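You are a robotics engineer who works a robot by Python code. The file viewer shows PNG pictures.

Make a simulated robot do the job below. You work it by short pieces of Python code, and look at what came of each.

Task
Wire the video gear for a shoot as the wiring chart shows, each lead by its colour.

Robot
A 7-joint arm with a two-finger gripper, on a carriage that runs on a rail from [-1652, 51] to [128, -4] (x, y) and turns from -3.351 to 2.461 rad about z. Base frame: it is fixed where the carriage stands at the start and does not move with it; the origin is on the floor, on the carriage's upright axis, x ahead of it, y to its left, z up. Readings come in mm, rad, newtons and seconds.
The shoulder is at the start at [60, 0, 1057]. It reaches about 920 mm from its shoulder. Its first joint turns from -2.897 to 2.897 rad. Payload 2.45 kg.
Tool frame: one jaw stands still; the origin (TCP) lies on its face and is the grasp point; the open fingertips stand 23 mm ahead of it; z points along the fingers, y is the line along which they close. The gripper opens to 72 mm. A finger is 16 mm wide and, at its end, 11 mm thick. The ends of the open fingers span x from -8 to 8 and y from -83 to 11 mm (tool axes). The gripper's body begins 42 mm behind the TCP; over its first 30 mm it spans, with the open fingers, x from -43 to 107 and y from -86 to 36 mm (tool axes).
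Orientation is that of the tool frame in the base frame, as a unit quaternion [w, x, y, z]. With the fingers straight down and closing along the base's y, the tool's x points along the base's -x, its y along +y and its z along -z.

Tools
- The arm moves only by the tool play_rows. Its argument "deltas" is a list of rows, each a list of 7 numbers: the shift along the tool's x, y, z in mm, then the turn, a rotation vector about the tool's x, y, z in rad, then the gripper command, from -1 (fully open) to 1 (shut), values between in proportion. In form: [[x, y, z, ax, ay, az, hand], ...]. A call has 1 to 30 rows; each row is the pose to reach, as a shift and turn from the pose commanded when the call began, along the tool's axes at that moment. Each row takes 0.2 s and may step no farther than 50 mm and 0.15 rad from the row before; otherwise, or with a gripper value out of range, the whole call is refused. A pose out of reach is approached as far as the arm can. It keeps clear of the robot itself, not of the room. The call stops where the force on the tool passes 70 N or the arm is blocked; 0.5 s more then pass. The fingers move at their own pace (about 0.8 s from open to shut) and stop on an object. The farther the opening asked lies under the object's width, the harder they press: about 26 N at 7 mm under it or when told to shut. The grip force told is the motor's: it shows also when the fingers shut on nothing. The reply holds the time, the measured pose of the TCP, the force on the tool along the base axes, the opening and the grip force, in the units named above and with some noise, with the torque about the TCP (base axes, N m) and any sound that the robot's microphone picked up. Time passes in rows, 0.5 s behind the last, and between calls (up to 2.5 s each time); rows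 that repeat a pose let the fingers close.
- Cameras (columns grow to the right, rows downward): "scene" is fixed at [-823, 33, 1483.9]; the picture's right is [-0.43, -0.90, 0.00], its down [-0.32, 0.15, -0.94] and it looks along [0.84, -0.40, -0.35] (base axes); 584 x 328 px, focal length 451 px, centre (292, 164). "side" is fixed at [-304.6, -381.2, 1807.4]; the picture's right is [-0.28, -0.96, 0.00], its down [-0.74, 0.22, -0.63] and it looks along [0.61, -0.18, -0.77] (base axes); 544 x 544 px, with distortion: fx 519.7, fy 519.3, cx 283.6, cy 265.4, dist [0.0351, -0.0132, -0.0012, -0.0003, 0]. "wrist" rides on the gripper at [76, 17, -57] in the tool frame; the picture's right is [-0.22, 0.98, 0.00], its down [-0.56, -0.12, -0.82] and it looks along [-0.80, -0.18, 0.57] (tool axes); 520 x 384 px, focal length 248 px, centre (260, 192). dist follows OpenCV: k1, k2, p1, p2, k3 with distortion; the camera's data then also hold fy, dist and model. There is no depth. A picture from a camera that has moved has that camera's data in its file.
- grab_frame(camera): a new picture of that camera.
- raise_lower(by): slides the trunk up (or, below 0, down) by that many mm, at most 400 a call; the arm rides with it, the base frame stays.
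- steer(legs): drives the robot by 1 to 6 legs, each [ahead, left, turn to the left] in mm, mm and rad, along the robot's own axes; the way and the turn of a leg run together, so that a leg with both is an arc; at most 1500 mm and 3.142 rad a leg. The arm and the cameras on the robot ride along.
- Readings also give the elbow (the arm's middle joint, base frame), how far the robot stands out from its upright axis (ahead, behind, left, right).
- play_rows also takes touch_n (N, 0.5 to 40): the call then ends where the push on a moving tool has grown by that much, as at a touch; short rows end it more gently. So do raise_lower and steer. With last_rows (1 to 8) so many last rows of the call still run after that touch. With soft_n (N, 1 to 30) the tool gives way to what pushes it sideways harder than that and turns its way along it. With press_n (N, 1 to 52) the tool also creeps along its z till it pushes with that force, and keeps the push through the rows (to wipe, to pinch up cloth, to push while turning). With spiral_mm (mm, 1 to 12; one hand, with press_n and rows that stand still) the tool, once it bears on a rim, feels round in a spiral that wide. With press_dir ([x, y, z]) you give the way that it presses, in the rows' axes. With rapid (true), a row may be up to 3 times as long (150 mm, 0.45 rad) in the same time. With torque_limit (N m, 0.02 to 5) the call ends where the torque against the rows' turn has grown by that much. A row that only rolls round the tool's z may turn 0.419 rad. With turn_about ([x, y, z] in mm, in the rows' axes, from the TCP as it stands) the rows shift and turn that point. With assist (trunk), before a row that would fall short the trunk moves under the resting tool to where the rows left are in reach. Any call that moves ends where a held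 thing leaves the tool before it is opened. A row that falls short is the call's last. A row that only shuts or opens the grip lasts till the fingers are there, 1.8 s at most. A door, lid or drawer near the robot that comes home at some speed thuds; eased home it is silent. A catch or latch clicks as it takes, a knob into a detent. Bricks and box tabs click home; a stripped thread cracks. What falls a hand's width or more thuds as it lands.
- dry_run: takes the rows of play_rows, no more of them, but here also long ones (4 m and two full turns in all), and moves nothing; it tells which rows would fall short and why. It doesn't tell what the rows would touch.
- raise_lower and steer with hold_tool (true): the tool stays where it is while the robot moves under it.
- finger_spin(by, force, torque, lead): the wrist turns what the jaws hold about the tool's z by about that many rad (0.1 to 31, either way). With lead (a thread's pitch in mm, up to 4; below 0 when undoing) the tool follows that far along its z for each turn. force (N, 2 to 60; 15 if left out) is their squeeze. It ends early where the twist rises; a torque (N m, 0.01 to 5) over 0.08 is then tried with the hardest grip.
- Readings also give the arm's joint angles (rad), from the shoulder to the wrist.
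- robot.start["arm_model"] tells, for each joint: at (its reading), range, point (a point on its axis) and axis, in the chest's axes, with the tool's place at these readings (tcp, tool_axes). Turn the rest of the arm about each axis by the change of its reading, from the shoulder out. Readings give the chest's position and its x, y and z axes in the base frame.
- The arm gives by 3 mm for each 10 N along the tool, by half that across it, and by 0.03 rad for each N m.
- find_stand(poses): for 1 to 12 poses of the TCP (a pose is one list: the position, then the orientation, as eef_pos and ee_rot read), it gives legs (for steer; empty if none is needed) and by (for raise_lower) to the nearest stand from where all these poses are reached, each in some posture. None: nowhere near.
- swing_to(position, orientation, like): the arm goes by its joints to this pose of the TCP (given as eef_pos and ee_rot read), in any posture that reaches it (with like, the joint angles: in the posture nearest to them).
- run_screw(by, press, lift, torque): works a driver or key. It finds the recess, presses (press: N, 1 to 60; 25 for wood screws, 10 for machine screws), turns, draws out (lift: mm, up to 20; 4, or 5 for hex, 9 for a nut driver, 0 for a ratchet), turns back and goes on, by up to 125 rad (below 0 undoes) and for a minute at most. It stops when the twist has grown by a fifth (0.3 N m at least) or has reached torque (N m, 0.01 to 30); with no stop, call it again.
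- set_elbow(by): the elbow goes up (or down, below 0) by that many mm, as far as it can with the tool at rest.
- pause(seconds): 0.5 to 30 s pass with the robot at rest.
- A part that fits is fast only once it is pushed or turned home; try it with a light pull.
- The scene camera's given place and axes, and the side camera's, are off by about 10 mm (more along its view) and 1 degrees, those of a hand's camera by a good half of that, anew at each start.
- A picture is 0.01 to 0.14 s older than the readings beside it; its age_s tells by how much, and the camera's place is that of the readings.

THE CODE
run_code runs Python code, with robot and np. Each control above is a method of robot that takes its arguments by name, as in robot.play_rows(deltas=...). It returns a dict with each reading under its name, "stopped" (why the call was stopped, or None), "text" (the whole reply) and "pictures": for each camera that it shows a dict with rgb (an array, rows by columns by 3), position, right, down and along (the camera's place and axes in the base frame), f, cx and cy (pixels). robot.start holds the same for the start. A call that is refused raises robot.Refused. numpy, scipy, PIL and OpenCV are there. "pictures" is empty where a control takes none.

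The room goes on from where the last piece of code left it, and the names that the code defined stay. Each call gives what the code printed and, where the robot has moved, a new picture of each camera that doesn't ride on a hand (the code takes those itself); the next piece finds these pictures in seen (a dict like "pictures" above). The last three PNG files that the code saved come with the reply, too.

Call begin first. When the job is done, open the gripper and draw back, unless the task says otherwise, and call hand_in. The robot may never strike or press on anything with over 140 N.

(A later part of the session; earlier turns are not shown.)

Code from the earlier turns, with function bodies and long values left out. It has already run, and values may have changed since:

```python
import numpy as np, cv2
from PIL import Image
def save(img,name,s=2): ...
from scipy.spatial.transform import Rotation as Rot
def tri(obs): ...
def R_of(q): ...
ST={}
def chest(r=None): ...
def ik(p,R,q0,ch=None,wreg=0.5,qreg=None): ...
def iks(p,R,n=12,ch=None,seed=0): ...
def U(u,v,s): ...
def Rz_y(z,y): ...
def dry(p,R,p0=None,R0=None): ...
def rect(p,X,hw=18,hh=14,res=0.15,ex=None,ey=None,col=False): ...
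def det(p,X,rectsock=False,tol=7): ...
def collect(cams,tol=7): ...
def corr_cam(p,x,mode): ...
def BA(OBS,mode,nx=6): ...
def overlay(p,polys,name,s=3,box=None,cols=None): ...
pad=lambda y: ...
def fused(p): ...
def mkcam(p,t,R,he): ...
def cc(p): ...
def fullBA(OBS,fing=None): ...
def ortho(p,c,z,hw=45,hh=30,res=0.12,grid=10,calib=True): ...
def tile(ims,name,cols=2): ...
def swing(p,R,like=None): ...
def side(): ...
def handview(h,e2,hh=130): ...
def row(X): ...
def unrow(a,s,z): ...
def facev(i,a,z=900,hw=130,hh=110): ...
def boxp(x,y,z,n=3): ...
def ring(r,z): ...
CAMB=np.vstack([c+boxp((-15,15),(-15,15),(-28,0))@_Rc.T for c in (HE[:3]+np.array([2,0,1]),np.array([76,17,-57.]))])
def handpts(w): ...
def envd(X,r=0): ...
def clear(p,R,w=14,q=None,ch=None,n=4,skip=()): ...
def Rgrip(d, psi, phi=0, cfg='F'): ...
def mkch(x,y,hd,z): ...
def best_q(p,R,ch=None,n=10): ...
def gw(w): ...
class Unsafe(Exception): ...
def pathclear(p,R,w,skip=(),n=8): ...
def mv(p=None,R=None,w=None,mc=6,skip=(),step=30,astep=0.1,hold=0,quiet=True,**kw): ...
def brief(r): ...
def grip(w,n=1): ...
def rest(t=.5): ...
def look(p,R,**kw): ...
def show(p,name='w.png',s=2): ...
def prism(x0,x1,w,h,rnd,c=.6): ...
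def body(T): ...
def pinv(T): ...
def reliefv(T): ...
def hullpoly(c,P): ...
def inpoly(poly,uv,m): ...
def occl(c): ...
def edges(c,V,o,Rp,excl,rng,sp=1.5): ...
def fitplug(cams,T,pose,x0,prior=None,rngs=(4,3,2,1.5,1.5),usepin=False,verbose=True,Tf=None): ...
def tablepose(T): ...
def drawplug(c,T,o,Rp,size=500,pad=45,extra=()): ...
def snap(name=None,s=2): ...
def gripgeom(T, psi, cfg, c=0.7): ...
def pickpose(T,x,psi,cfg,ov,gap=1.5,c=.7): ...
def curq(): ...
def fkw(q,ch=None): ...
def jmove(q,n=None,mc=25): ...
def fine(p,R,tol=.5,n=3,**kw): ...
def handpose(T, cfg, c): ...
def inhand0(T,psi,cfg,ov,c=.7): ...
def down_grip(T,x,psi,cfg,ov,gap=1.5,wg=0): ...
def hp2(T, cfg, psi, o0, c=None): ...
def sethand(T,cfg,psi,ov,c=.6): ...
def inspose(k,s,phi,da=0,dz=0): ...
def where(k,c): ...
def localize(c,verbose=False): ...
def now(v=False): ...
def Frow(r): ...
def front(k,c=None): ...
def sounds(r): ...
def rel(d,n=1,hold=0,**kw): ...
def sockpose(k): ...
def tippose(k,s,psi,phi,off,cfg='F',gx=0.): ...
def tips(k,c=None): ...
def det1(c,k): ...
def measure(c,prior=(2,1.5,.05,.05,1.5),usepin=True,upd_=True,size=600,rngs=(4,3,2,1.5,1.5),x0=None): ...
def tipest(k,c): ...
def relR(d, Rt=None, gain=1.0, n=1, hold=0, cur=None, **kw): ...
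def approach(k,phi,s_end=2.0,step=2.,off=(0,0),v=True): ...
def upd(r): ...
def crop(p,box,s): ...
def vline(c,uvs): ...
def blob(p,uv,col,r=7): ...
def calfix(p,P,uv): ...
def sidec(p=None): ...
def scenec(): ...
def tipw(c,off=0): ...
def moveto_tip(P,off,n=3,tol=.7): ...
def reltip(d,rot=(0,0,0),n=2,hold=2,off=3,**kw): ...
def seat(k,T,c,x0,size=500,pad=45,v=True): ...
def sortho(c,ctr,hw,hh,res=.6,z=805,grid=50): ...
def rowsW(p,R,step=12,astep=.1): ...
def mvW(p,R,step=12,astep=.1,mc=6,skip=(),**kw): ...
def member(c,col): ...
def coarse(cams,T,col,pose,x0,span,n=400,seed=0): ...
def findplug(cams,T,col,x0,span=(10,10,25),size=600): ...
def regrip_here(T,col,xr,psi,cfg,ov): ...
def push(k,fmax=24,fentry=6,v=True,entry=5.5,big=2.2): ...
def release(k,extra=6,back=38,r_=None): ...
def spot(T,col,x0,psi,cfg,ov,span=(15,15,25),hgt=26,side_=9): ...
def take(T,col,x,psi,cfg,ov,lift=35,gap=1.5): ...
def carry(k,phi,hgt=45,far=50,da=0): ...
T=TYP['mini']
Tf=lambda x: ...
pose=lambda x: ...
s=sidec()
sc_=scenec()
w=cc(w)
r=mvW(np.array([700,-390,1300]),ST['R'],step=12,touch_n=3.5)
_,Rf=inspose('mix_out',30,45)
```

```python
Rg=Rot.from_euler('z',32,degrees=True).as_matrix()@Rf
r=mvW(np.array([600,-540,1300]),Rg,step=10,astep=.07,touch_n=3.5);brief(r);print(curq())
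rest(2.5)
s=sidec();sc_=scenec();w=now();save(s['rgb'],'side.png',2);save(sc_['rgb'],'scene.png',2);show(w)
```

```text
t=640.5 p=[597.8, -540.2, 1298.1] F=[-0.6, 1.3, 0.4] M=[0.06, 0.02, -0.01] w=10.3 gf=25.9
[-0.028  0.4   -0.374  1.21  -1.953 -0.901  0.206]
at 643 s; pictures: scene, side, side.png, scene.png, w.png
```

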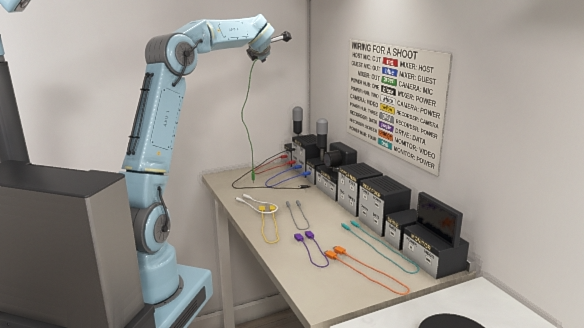

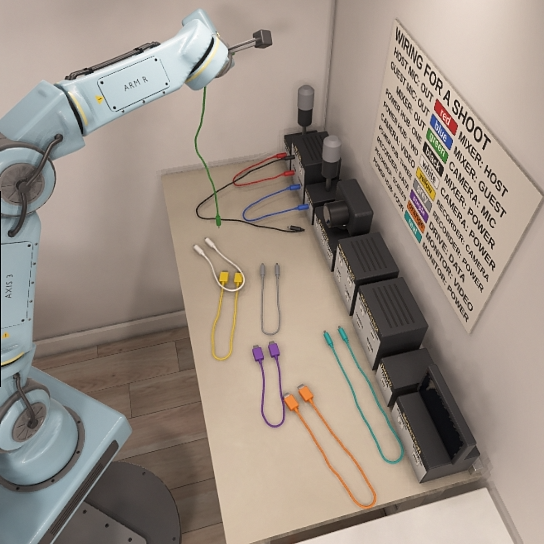

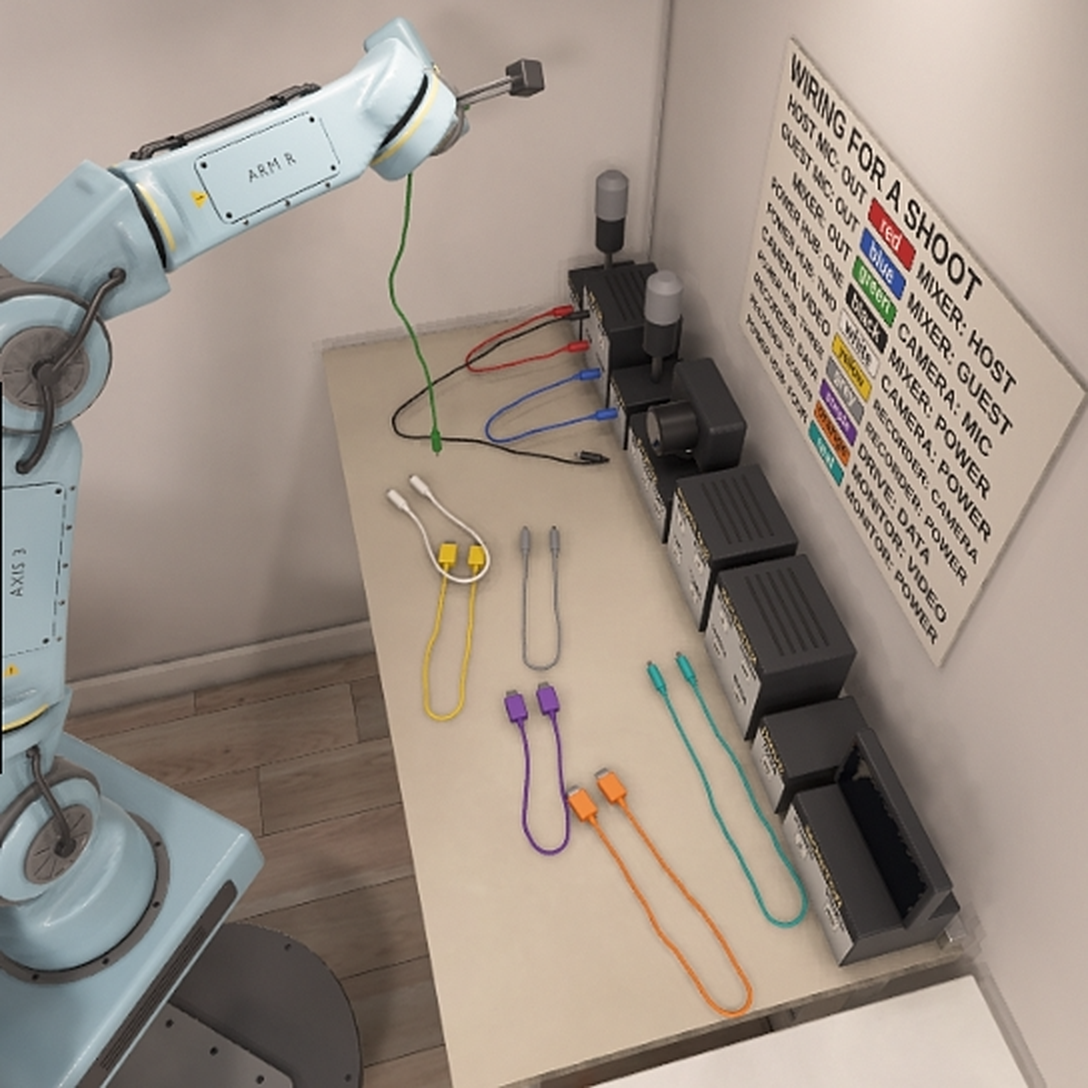

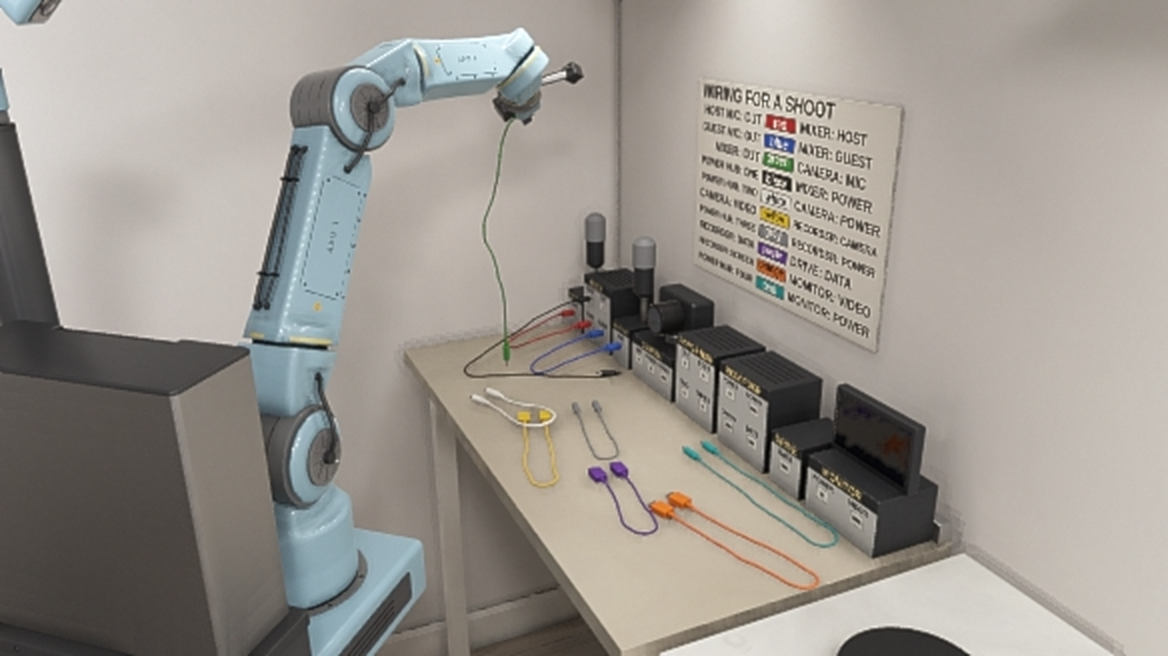

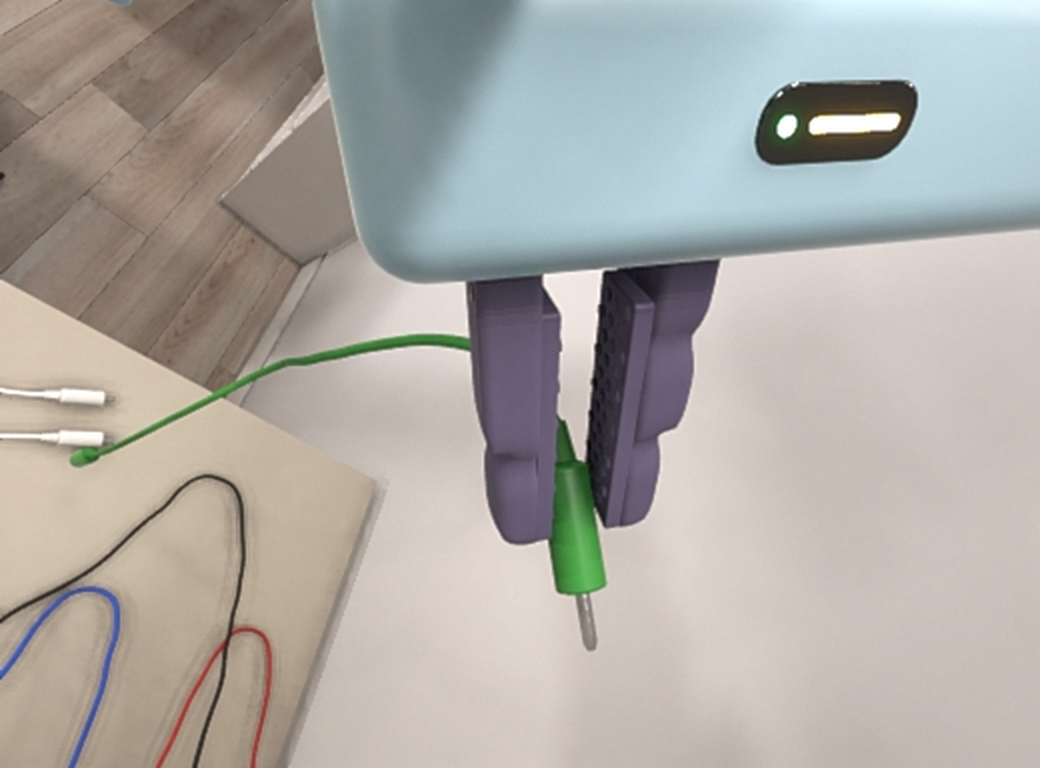

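```python
B,e=tri([(s,(218,220.5)),(sc_,(253,176.5)),(w,(478,154))]);print(B,e)
off=ST['p']-(B-[0,0,28]);print(off)
r=mv(np.array([535,-612,835])+off,step=8,touch_n=3.5);rest(1.5)
r=mv(np.array([535,-612,801])+off,step=6,touch_n=3.5)
r=mv(ST['p']+[3,70,-30],step=8,touch_n=3.5)
r=mv(ST['p']+[8,40,-70],step=8,touch_n=3.5);brief(r);print(curq())
s=sidec();w=now();Image.fromarray(sortho(s,(560,-540),330,210,res=.6)).save('o.png');show(w)
```

```text
[ 597.176 -488.9    876.666] [1.5, 0.8, 1.7]
[  0.924 -51.5   449.434]
t=660.5 p=[548.5, -552.8, 1149.6] F=[-0.6, 0.4, -0.5] M=[0.03, -0.03, 0.0] w=10.3 gf=25.7
[ 0.161  0.401 -0.201  1.651 -1.536 -0.698 -0.546]
at 661 s; pictures: scene, side, o.png, w.png
```

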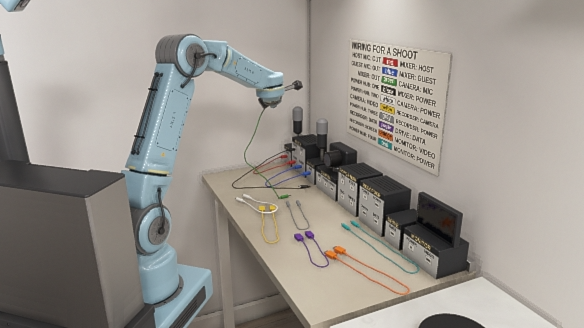

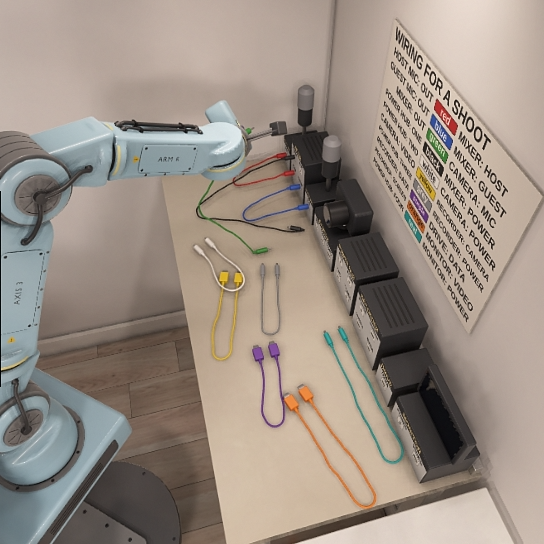

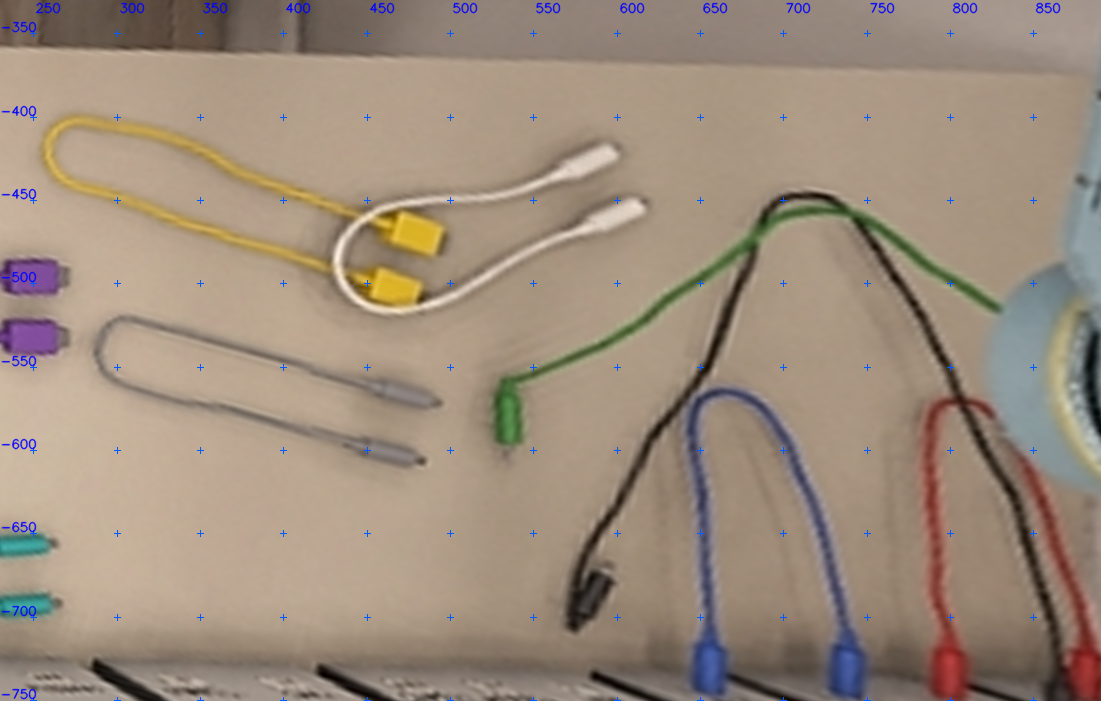

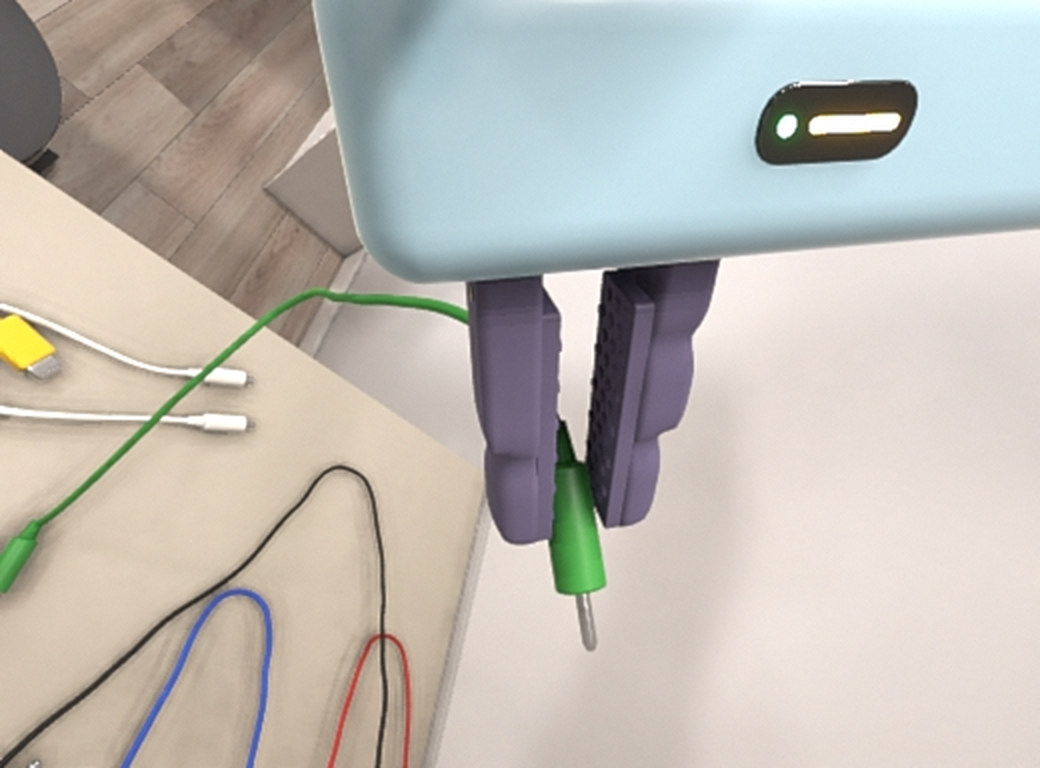

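```python
r=mvW(np.array([625,-570,1000]),Rot.from_euler('z',20,degrees=True).as_matrix()@Rf,step=12,touch_n=3.5);print(curq())
phi=42
p,R=inspose('mix_out',0,phi);print(clear(p,R,10.3,ik(p,R,curq())[0]),ik(p,R,curq()))
im=carry('mix_out',phi,hgt=30,far=50)
c=now();show(c);Image.fromarray(im).save('m.png');print(tipest('mix_out',c))
```

```text
[-0.038  0.686 -0.274  1.67  -0.744 -0.489 -1.229]
[(4.8, 'cam', 'dev'), (13.0, 'mov', 'dev'), (13.2, 'fix', 'dev'), (34.5, 'fix', 'mix_guest')] (array([-0.02 ,  1.148, -0.299,  0.989, -0.723,  0.02 , -1.212]), np.float64(0.0025626835823550913))
fit [ 0.269 -0.36   0.     0.001  0.497] n 96 med px 0.11
[-0.112  1.114 -0.419  1.105 -0.51  -0.058 -1.278] [0.8, 0.7, -0.1]
[ 0.455 11.277  0.748]
at 676 s; pictures: scene, side, w.png, m.png
```

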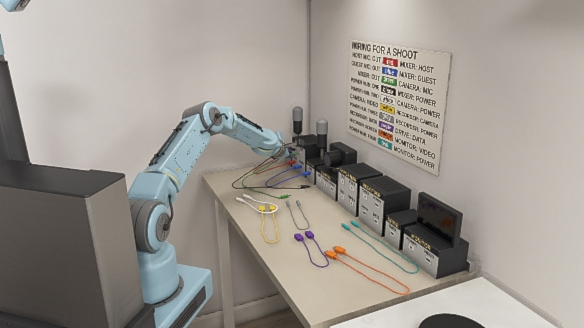

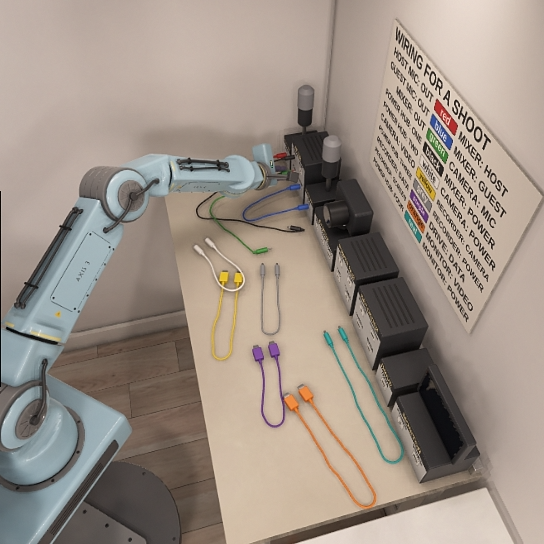

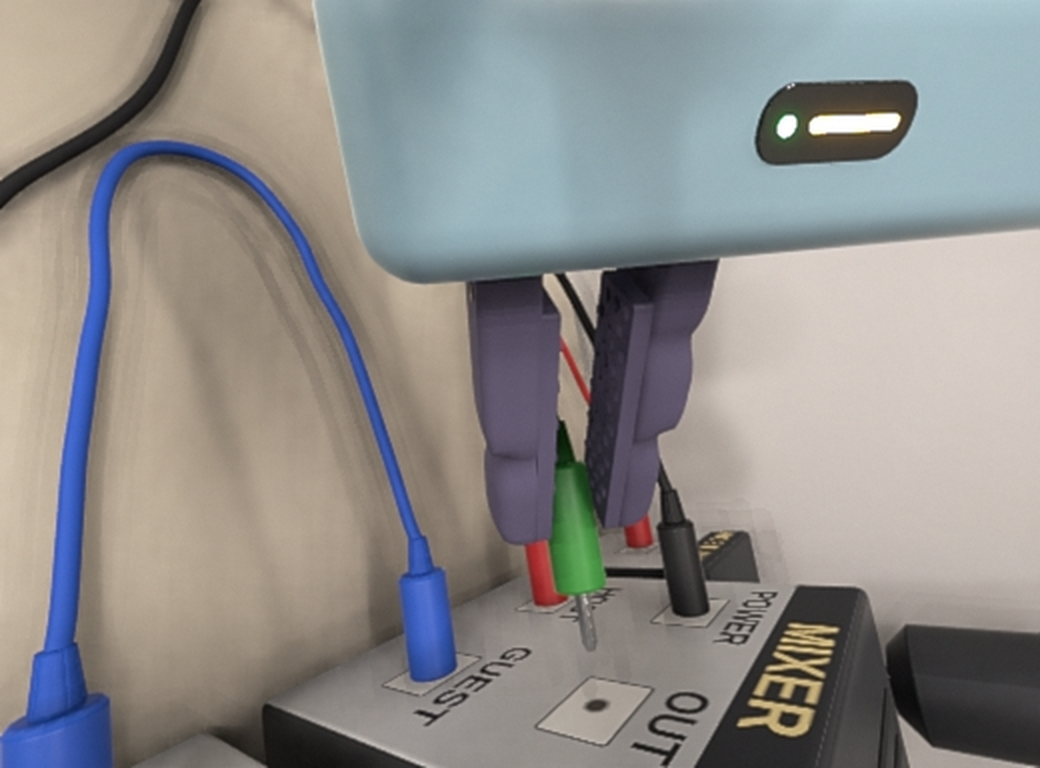

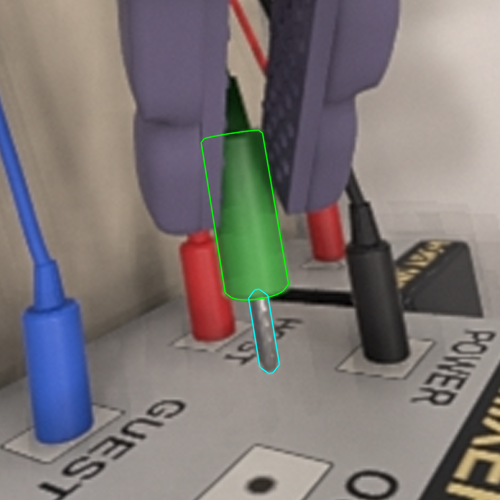

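```python
phi=53;k='mix_out'
p,R=inspose(k,T['pin']+8,phi);mv(p,R,step=3,astep=.05,mc=4);print(curq())
c=approach(k,phi,1.5,v=True);show(c,'a.png')
res,c,F=push(k,entry=3.5,big=1.6);print(res,F);show(c)
```

```text
[-0.148  1.145 -0.524  1.164 -0.293 -0.311 -1.164]
  appr [2.363 9.283 0.497] [-0.387  0.282  0.294]
  appr [ 0.02   7.409 -1.285] [ 0.125  0.089 -0.206]
  appr [ 0.063  5.4   -0.246] [ 0.09   0.077 -0.168]
  appr [ 1.38   3.532 -0.294] [ 0.15   0.168 -0.195]
  appr [-1.039  1.034 -1.488] [-0.115 -0.086  0.093]
  appr [-0.252  1.328  0.1  ] [-0.093 -0.091  0.096]
  [ 0.908 -0.655  0.143] [-0.095  0.167 -0.01 ] 10.3 []
  [-0.313 -1.269 -0.611] [-0.155  0.155 -0.17 ] 10.3 []
  [ 0.256 -2.631  0.373] [-0.74   0.307 -0.13 ] 10.3 []
  [ 0.474 -2.554  0.146] [ 0.706  1.432 -1.51 ] 10.3 []
  [ 1.14  -4.595 -0.934] [ 0.951  1.93  -0.83 ] 10.3 []
  [ 1.434 -5.431 -0.142] [ 1.814  3.497 -1.77 ] 10.3 []
  [ 1.146 -6.796  0.156] [ 1.348  2.703 -0.3  ] 10.3 []
  [ 0.482 -8.234  0.405] [ 2.395  3.155 -0.13 ] 10.3 []
  [ 0.656 -8.869 -0.47 ] [ 0.386  4.694 -0.7  ] 10.3 []
  [  1.602 -10.545  -0.656] [-2.176  8.327 -0.62 ] 10.3 []
  [  1.062 -11.358  -0.507] [-3.396 10.281  0.05 ] 10.3 []
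  [  1.532 -12.7    -1.066] [-1.396  8.981  0.1  ] 10.3 []
  [  1.735 -14.113  -0.199] [-0.132  9.52   0.57 ] 10.3 []
  SOUND 690.8 heard: snap
  [  0.834 -15.085   0.038] [ 1.037  9.246 -1.12 ] 10.3 ['heard: snap']
  [  0.85  -15.22    0.093] [-0.025 10.954 -0.11 ] 10.3 []
  [  0.846 -15.239   0.086] [-2.547 16.84  -1.66 ] 10.3 []
snap [-2.547 16.84  -1.66 ]
at 692 s; pictures: scene, side, a.png, w.png
```

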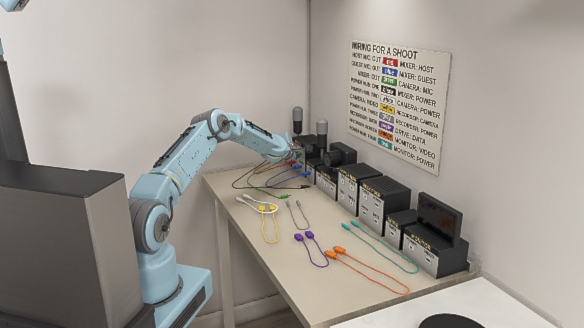

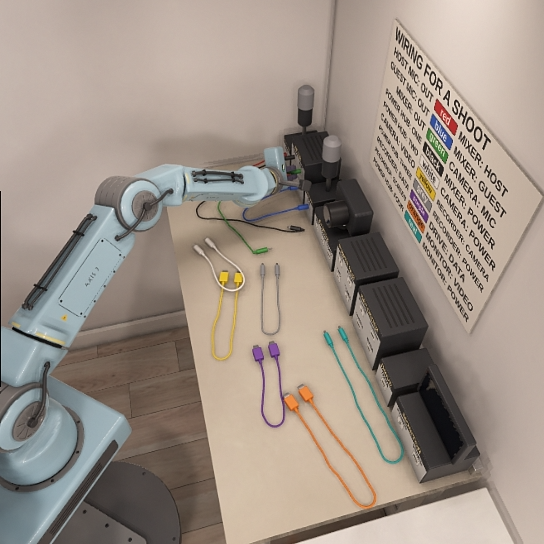

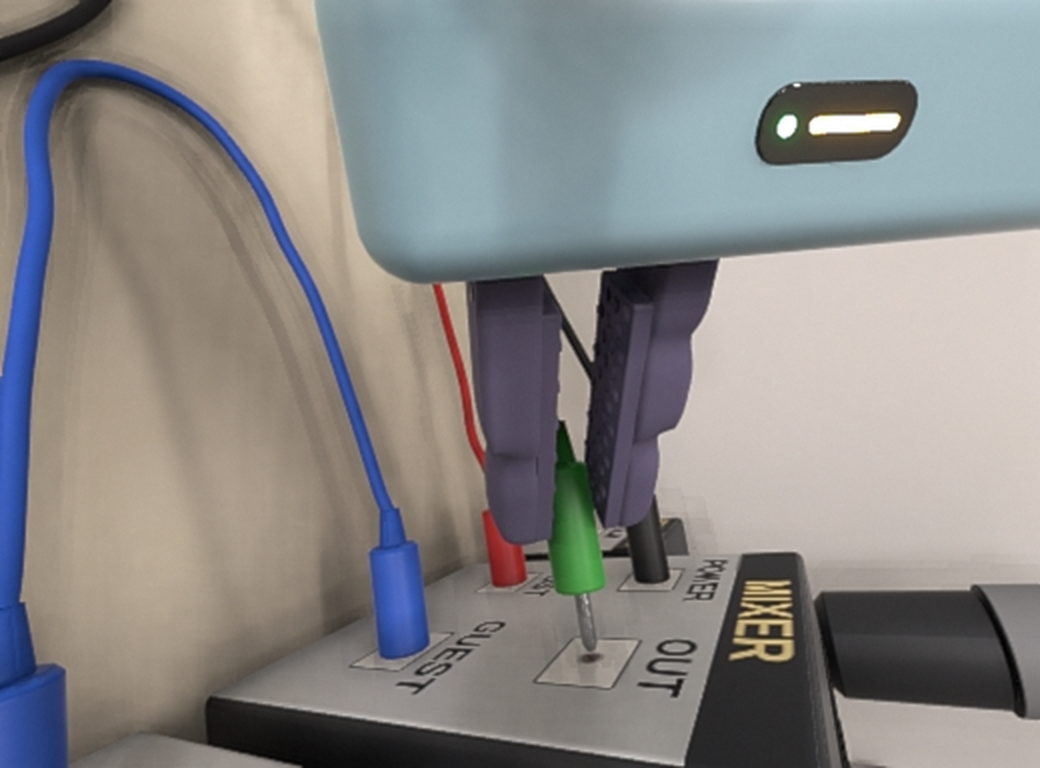

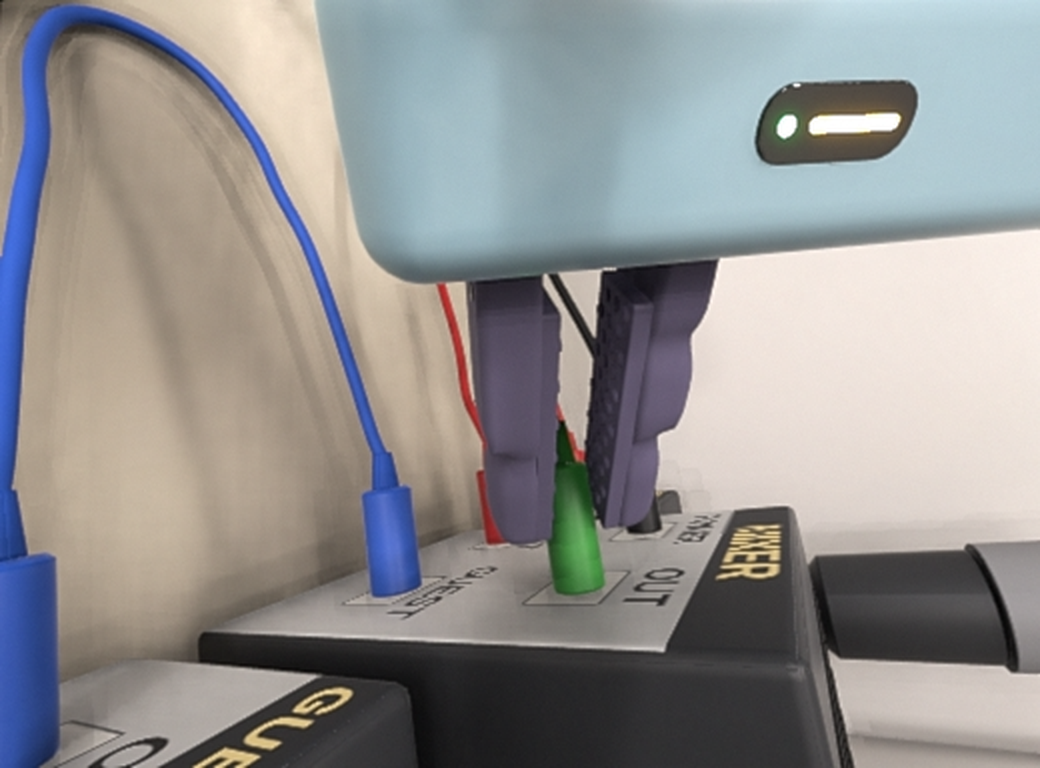

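```python
release(k);mv(ST['p']+[-30,60,60]);print(curq())
x0=[535,-597,-90]
p,R=pickpose(T,x0,43,'F',9)
q=curq();qq,e=ik(p+[0,0,110],R,q);print(qq,e);print(iks(p+[0,0,110],R));print(iks(p,R))
rows,P=rowsW(p+[0,0,110],R,12,.08);print(robot.dry_run(deltas=rows)['text'])
s=sidec();Image.fromarray(sortho(s,(560,-540),330,210,res=.6)).save('o.png')
```

```text
[-0.26   0.874 -0.593  1.567 -0.251 -0.452 -1.189]
[-0.417  0.82  -0.72   1.756 -0.684  0.149 -1.712] 0.0016980300389112589
[array([-0.647,  1.093, -1.207,  1.756, -1.658, -0.414, -0.212]), array([-0.086,  0.705, -0.207,  1.756,  1.829, -0.475,  2.185]), array([-0.308,  0.764, -0.542,  1.756, -1.205,  0.257, -1.316])]
[array([-0.197,  0.94 , -0.372,  1.762, -1.983,  0.361, -0.546]), array([ 0.051,  0.902, -0.008,  1.761,  1.423, -0.634,  2.665]), array([-0.514,  1.143, -0.895,  1.762, -0.916, -0.141, -1.077]), array([-0.501,  1.129, -0.87 ,  1.761,  2.264,  0.12 ,  1.88 ])]
every row is in reach
at 698 s; pictures: scene, side, o.png
```

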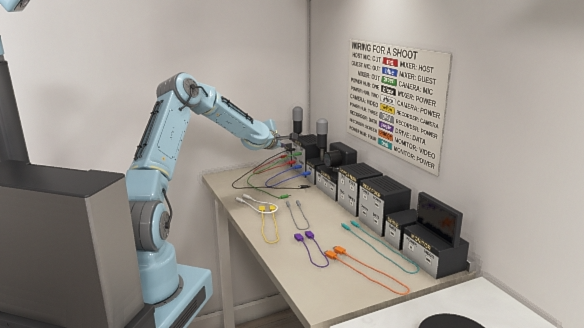

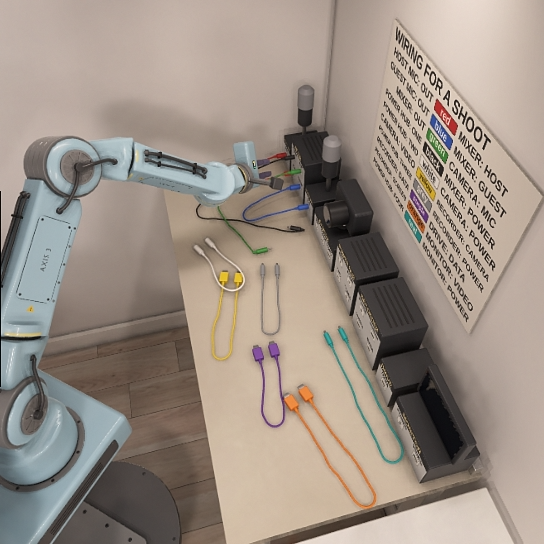

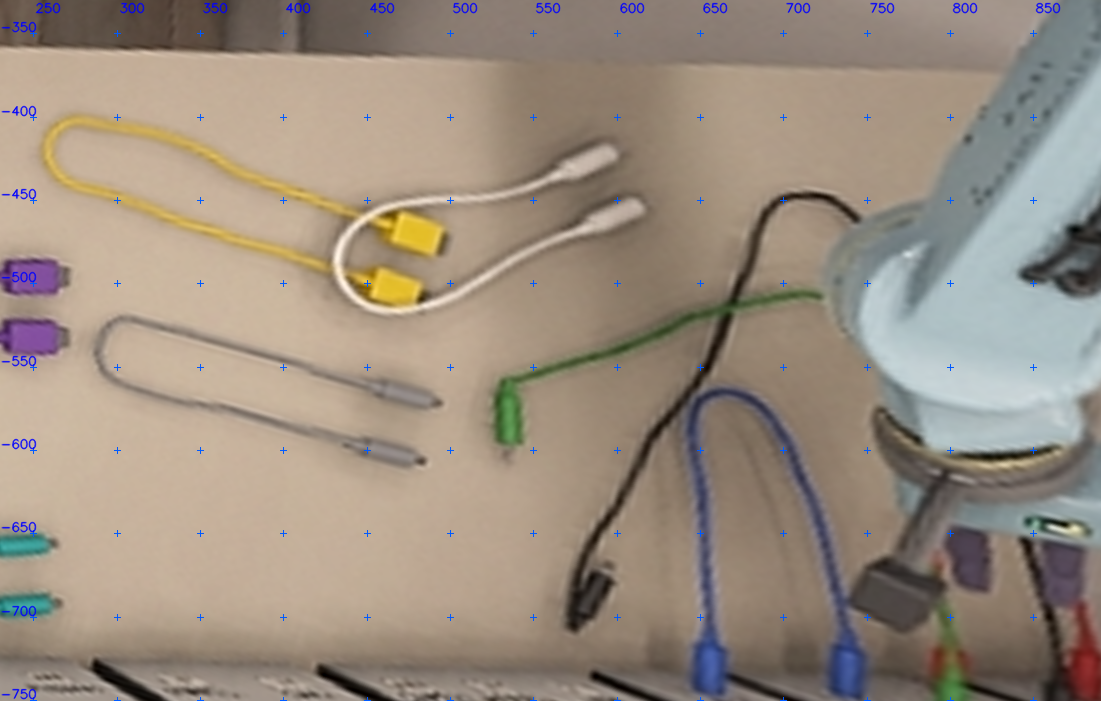

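```python
qt,e=ik(p+[0,0,110],R,np.array([0,.7,-.1,1.75,-1.4,.5,-1.]));print(qt,e)
jmove(qt,n=3)
x,im,c=spot(T,'green',x0,43,'F',9,hgt=45)
show(c);Image.fromarray(im).save('m.png');print(curq())
s=sidec();sc_=scenec();tile([crop(s,(180,160,330,290),4),crop(sc_,(210,110,360,240),4)],'o.png')
```

```text
[-0.063  0.702 -0.174  1.756 -1.578  0.496 -1.196] 0.00020251848878129105
t=702.1 p=[530.1, -562.0, 931.0] F=[1.1, 0.6, -0.5] M=[-0.01, 0.04, 0.02] w=17.2 gf=0.1
jmove (88.2, 'fix', 'table') [-0.077  0.703 -0.19   1.754 -1.559  0.49  -1.21 ]
t=703.6 p=[517.3, -557.9, 867.2] F=[-0.4, -0.4, -0.1] M=[-0.03, 0.04, 0.01] w=18.4 gf=0.1
coarse [ 533.445 -594.072  -86.566] 0.4
fit [ 533.857 -595.148  -88.856] n 47 med px 0.07
[-0.096  0.813 -0.232  1.803 -1.887  0.45  -0.792]
at 704 s; pictures: scene, side, w.png, m.png, o.png
```

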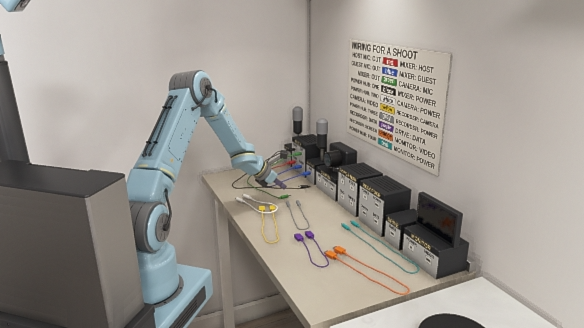

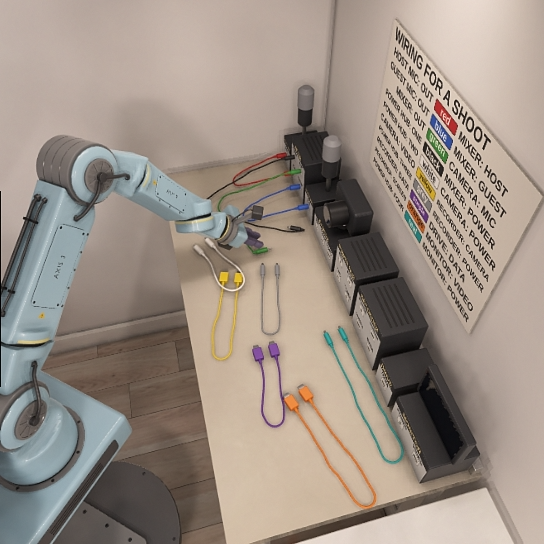

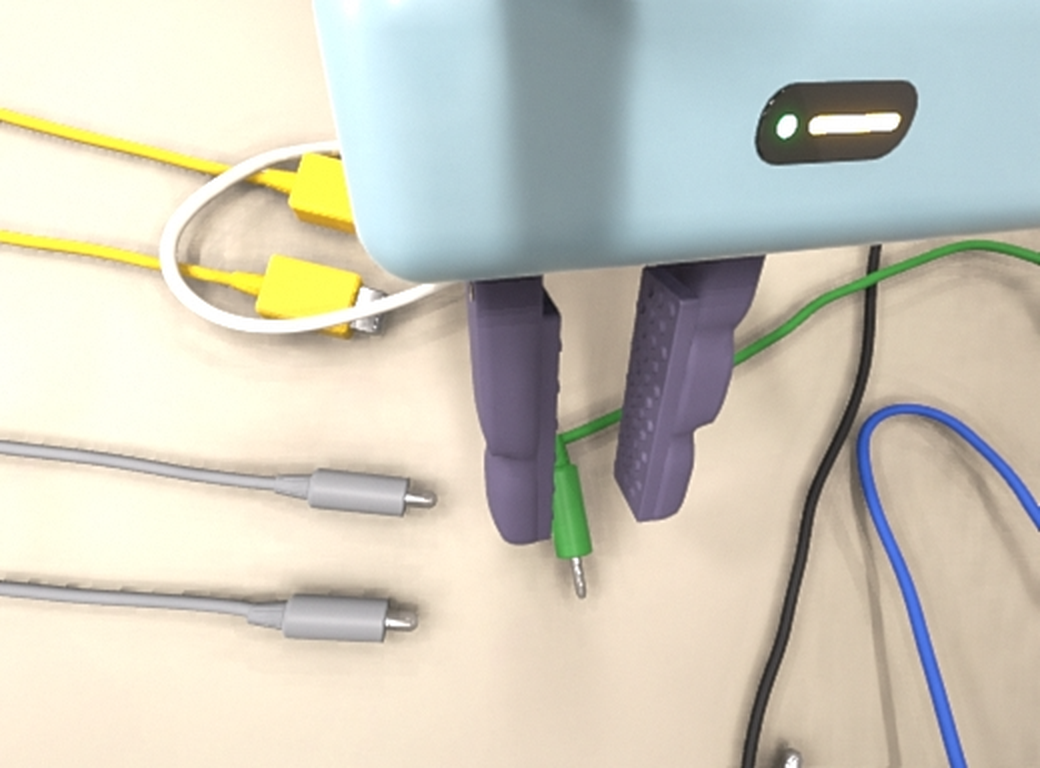

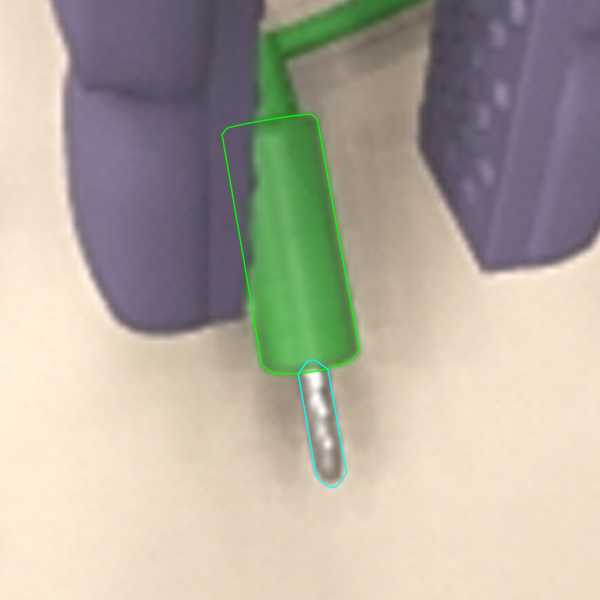

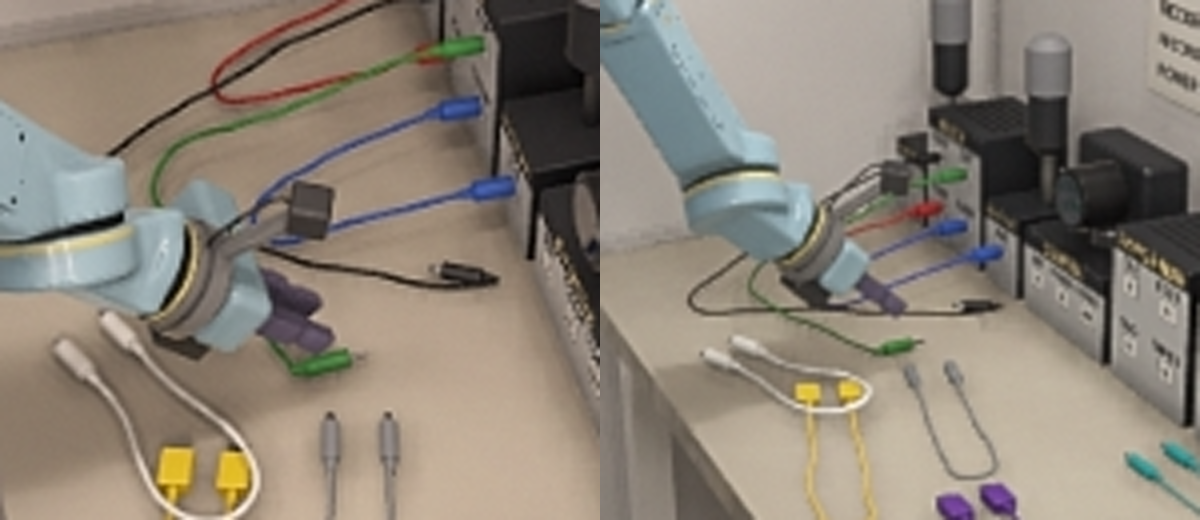

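```python
p,R=pickpose(T,x,43,'F',9);mv(p+[0,0,24]+R[:,1]*5,R,step=6);c=now();x,im=findplug([c],T,'green',x,(4,4,8))
ims=take(T,'green',x,43,'F',9,lift=30)
if ims: tile([im]+ims,'m.png',3)
show(now());print(curq())
```

```text
coarse [ 534.425 -593.769  -86.331] 0.49
fit [ 534.574 -594.927  -88.701] n 55 med px 0.08
t=710.3 p=[527.4, -561.1, 821.9] F=[0.3, 0.2, -0.3] M=[-0.01, 0.03, -0.02] w=18.4 gf=0.0 stopped in row 10: the force on the tool changed by as much as was asked; the commanded pose now lies on the row's line, as far along as the tool got
touch [ 0.606  0.094 -1.089] True [0.3, 0.2, -0.3]
t=711.4 p=[527.3, -561.5, 821.7] F=[-0.1, -0.8, 0.0] M=[0.0, 0.01, -0.03] w=10.2 gf=26.2 mean force: [0.29, -0.05, 0.4]
fit [ 0.885 -0.245  0.002  0.    -0.147] n 98 med px 0.17
fit [ 0.844 -0.218  0.004  0.001 -0.06 ] n 96 med px 0.2
free: fit [ 0.212 -0.767  2.297  1.819  0.388] n 97 med px 0.17
[-0.094  0.848 -0.223  1.782 -1.932  0.452 -0.749]
at 713 s; pictures: scene, side, m.png, w.png
```

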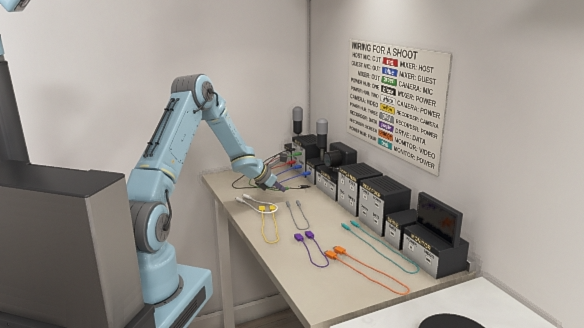

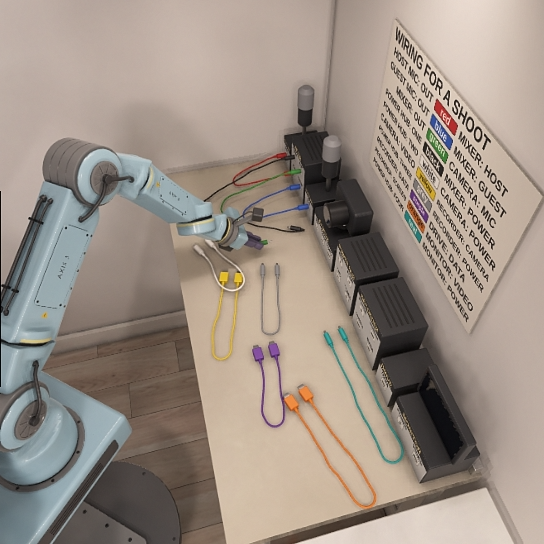

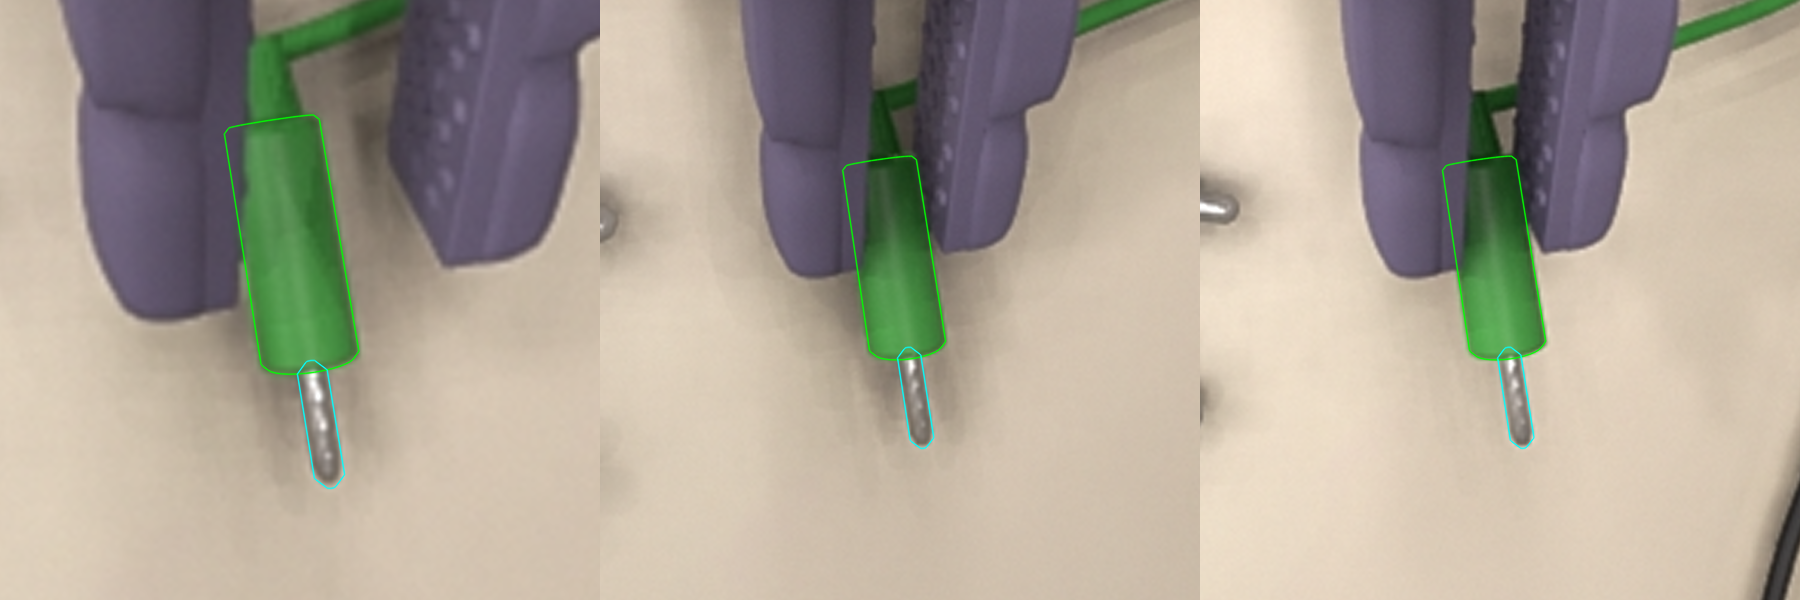

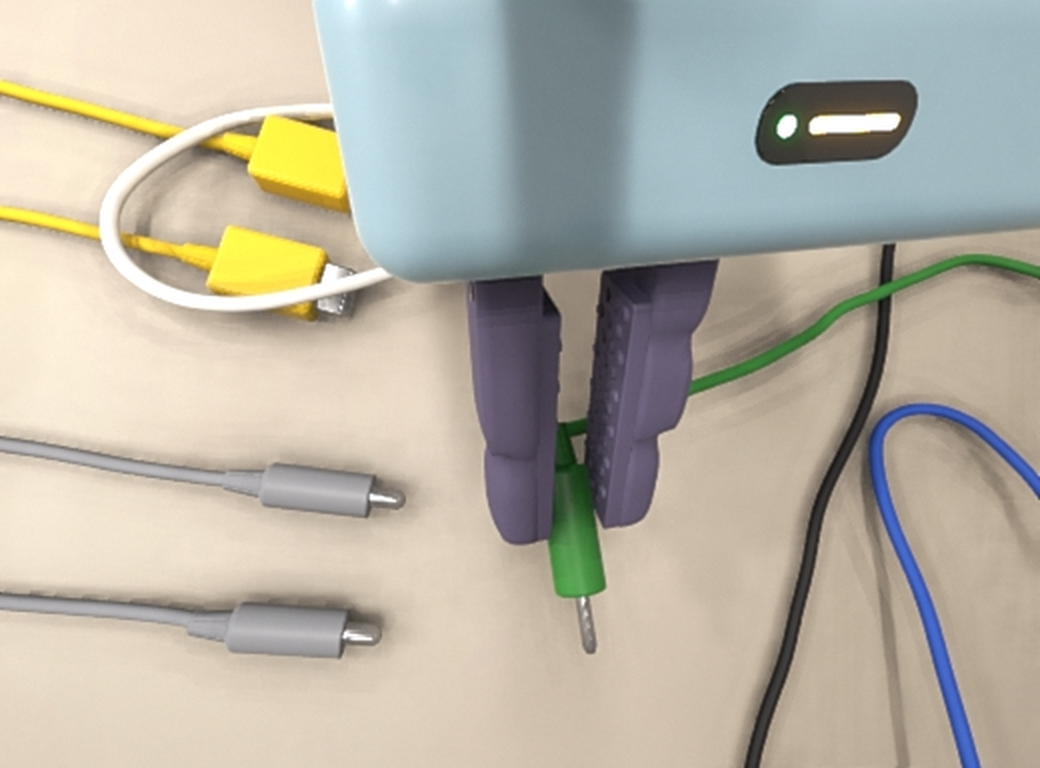

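```python
X,e=tri([(s,(328.5,214)),(sc_,(328.5,159))]);print(row(X),e)
k='cam_mic';phi=0
p,R=inspose(k,0,phi);qq=ik(p,R,curq())[0];print(clear(p,R,10.3,qq),qq)
print(row(p+CAMB@R.T).min(0),row(p+CAMB@R.T).max(0))
p,R=inspose(k,T['pin']+45,phi,0,8);r=mv(p,R,step=8,touch_n=3.5)
c=now();show(c);print(tipest(k,c))
s=sidec();sc_=scenec();tile([crop(s,(230,140,380,270),4),crop(sc_,(240,100,390,230),4)],'o.png')
```

```text
[491.062  -7.765 936.181] [0.2, 0.2]
[(5.3, 'cam', 'dev'), (13.7, 'fix', 'dev'), (13.7, 'mov', 'dev'), (34.7, 'fix', 'table')] [ 0.21   1.044  0.055  1.251 -1.494  0.594 -1.536]
[495.518   5.292 946.178] [538.352  48.683 989.345]
[ 1.139 46.678  7.89 ]
at 717 s; pictures: scene, side, w.png, o.png
```

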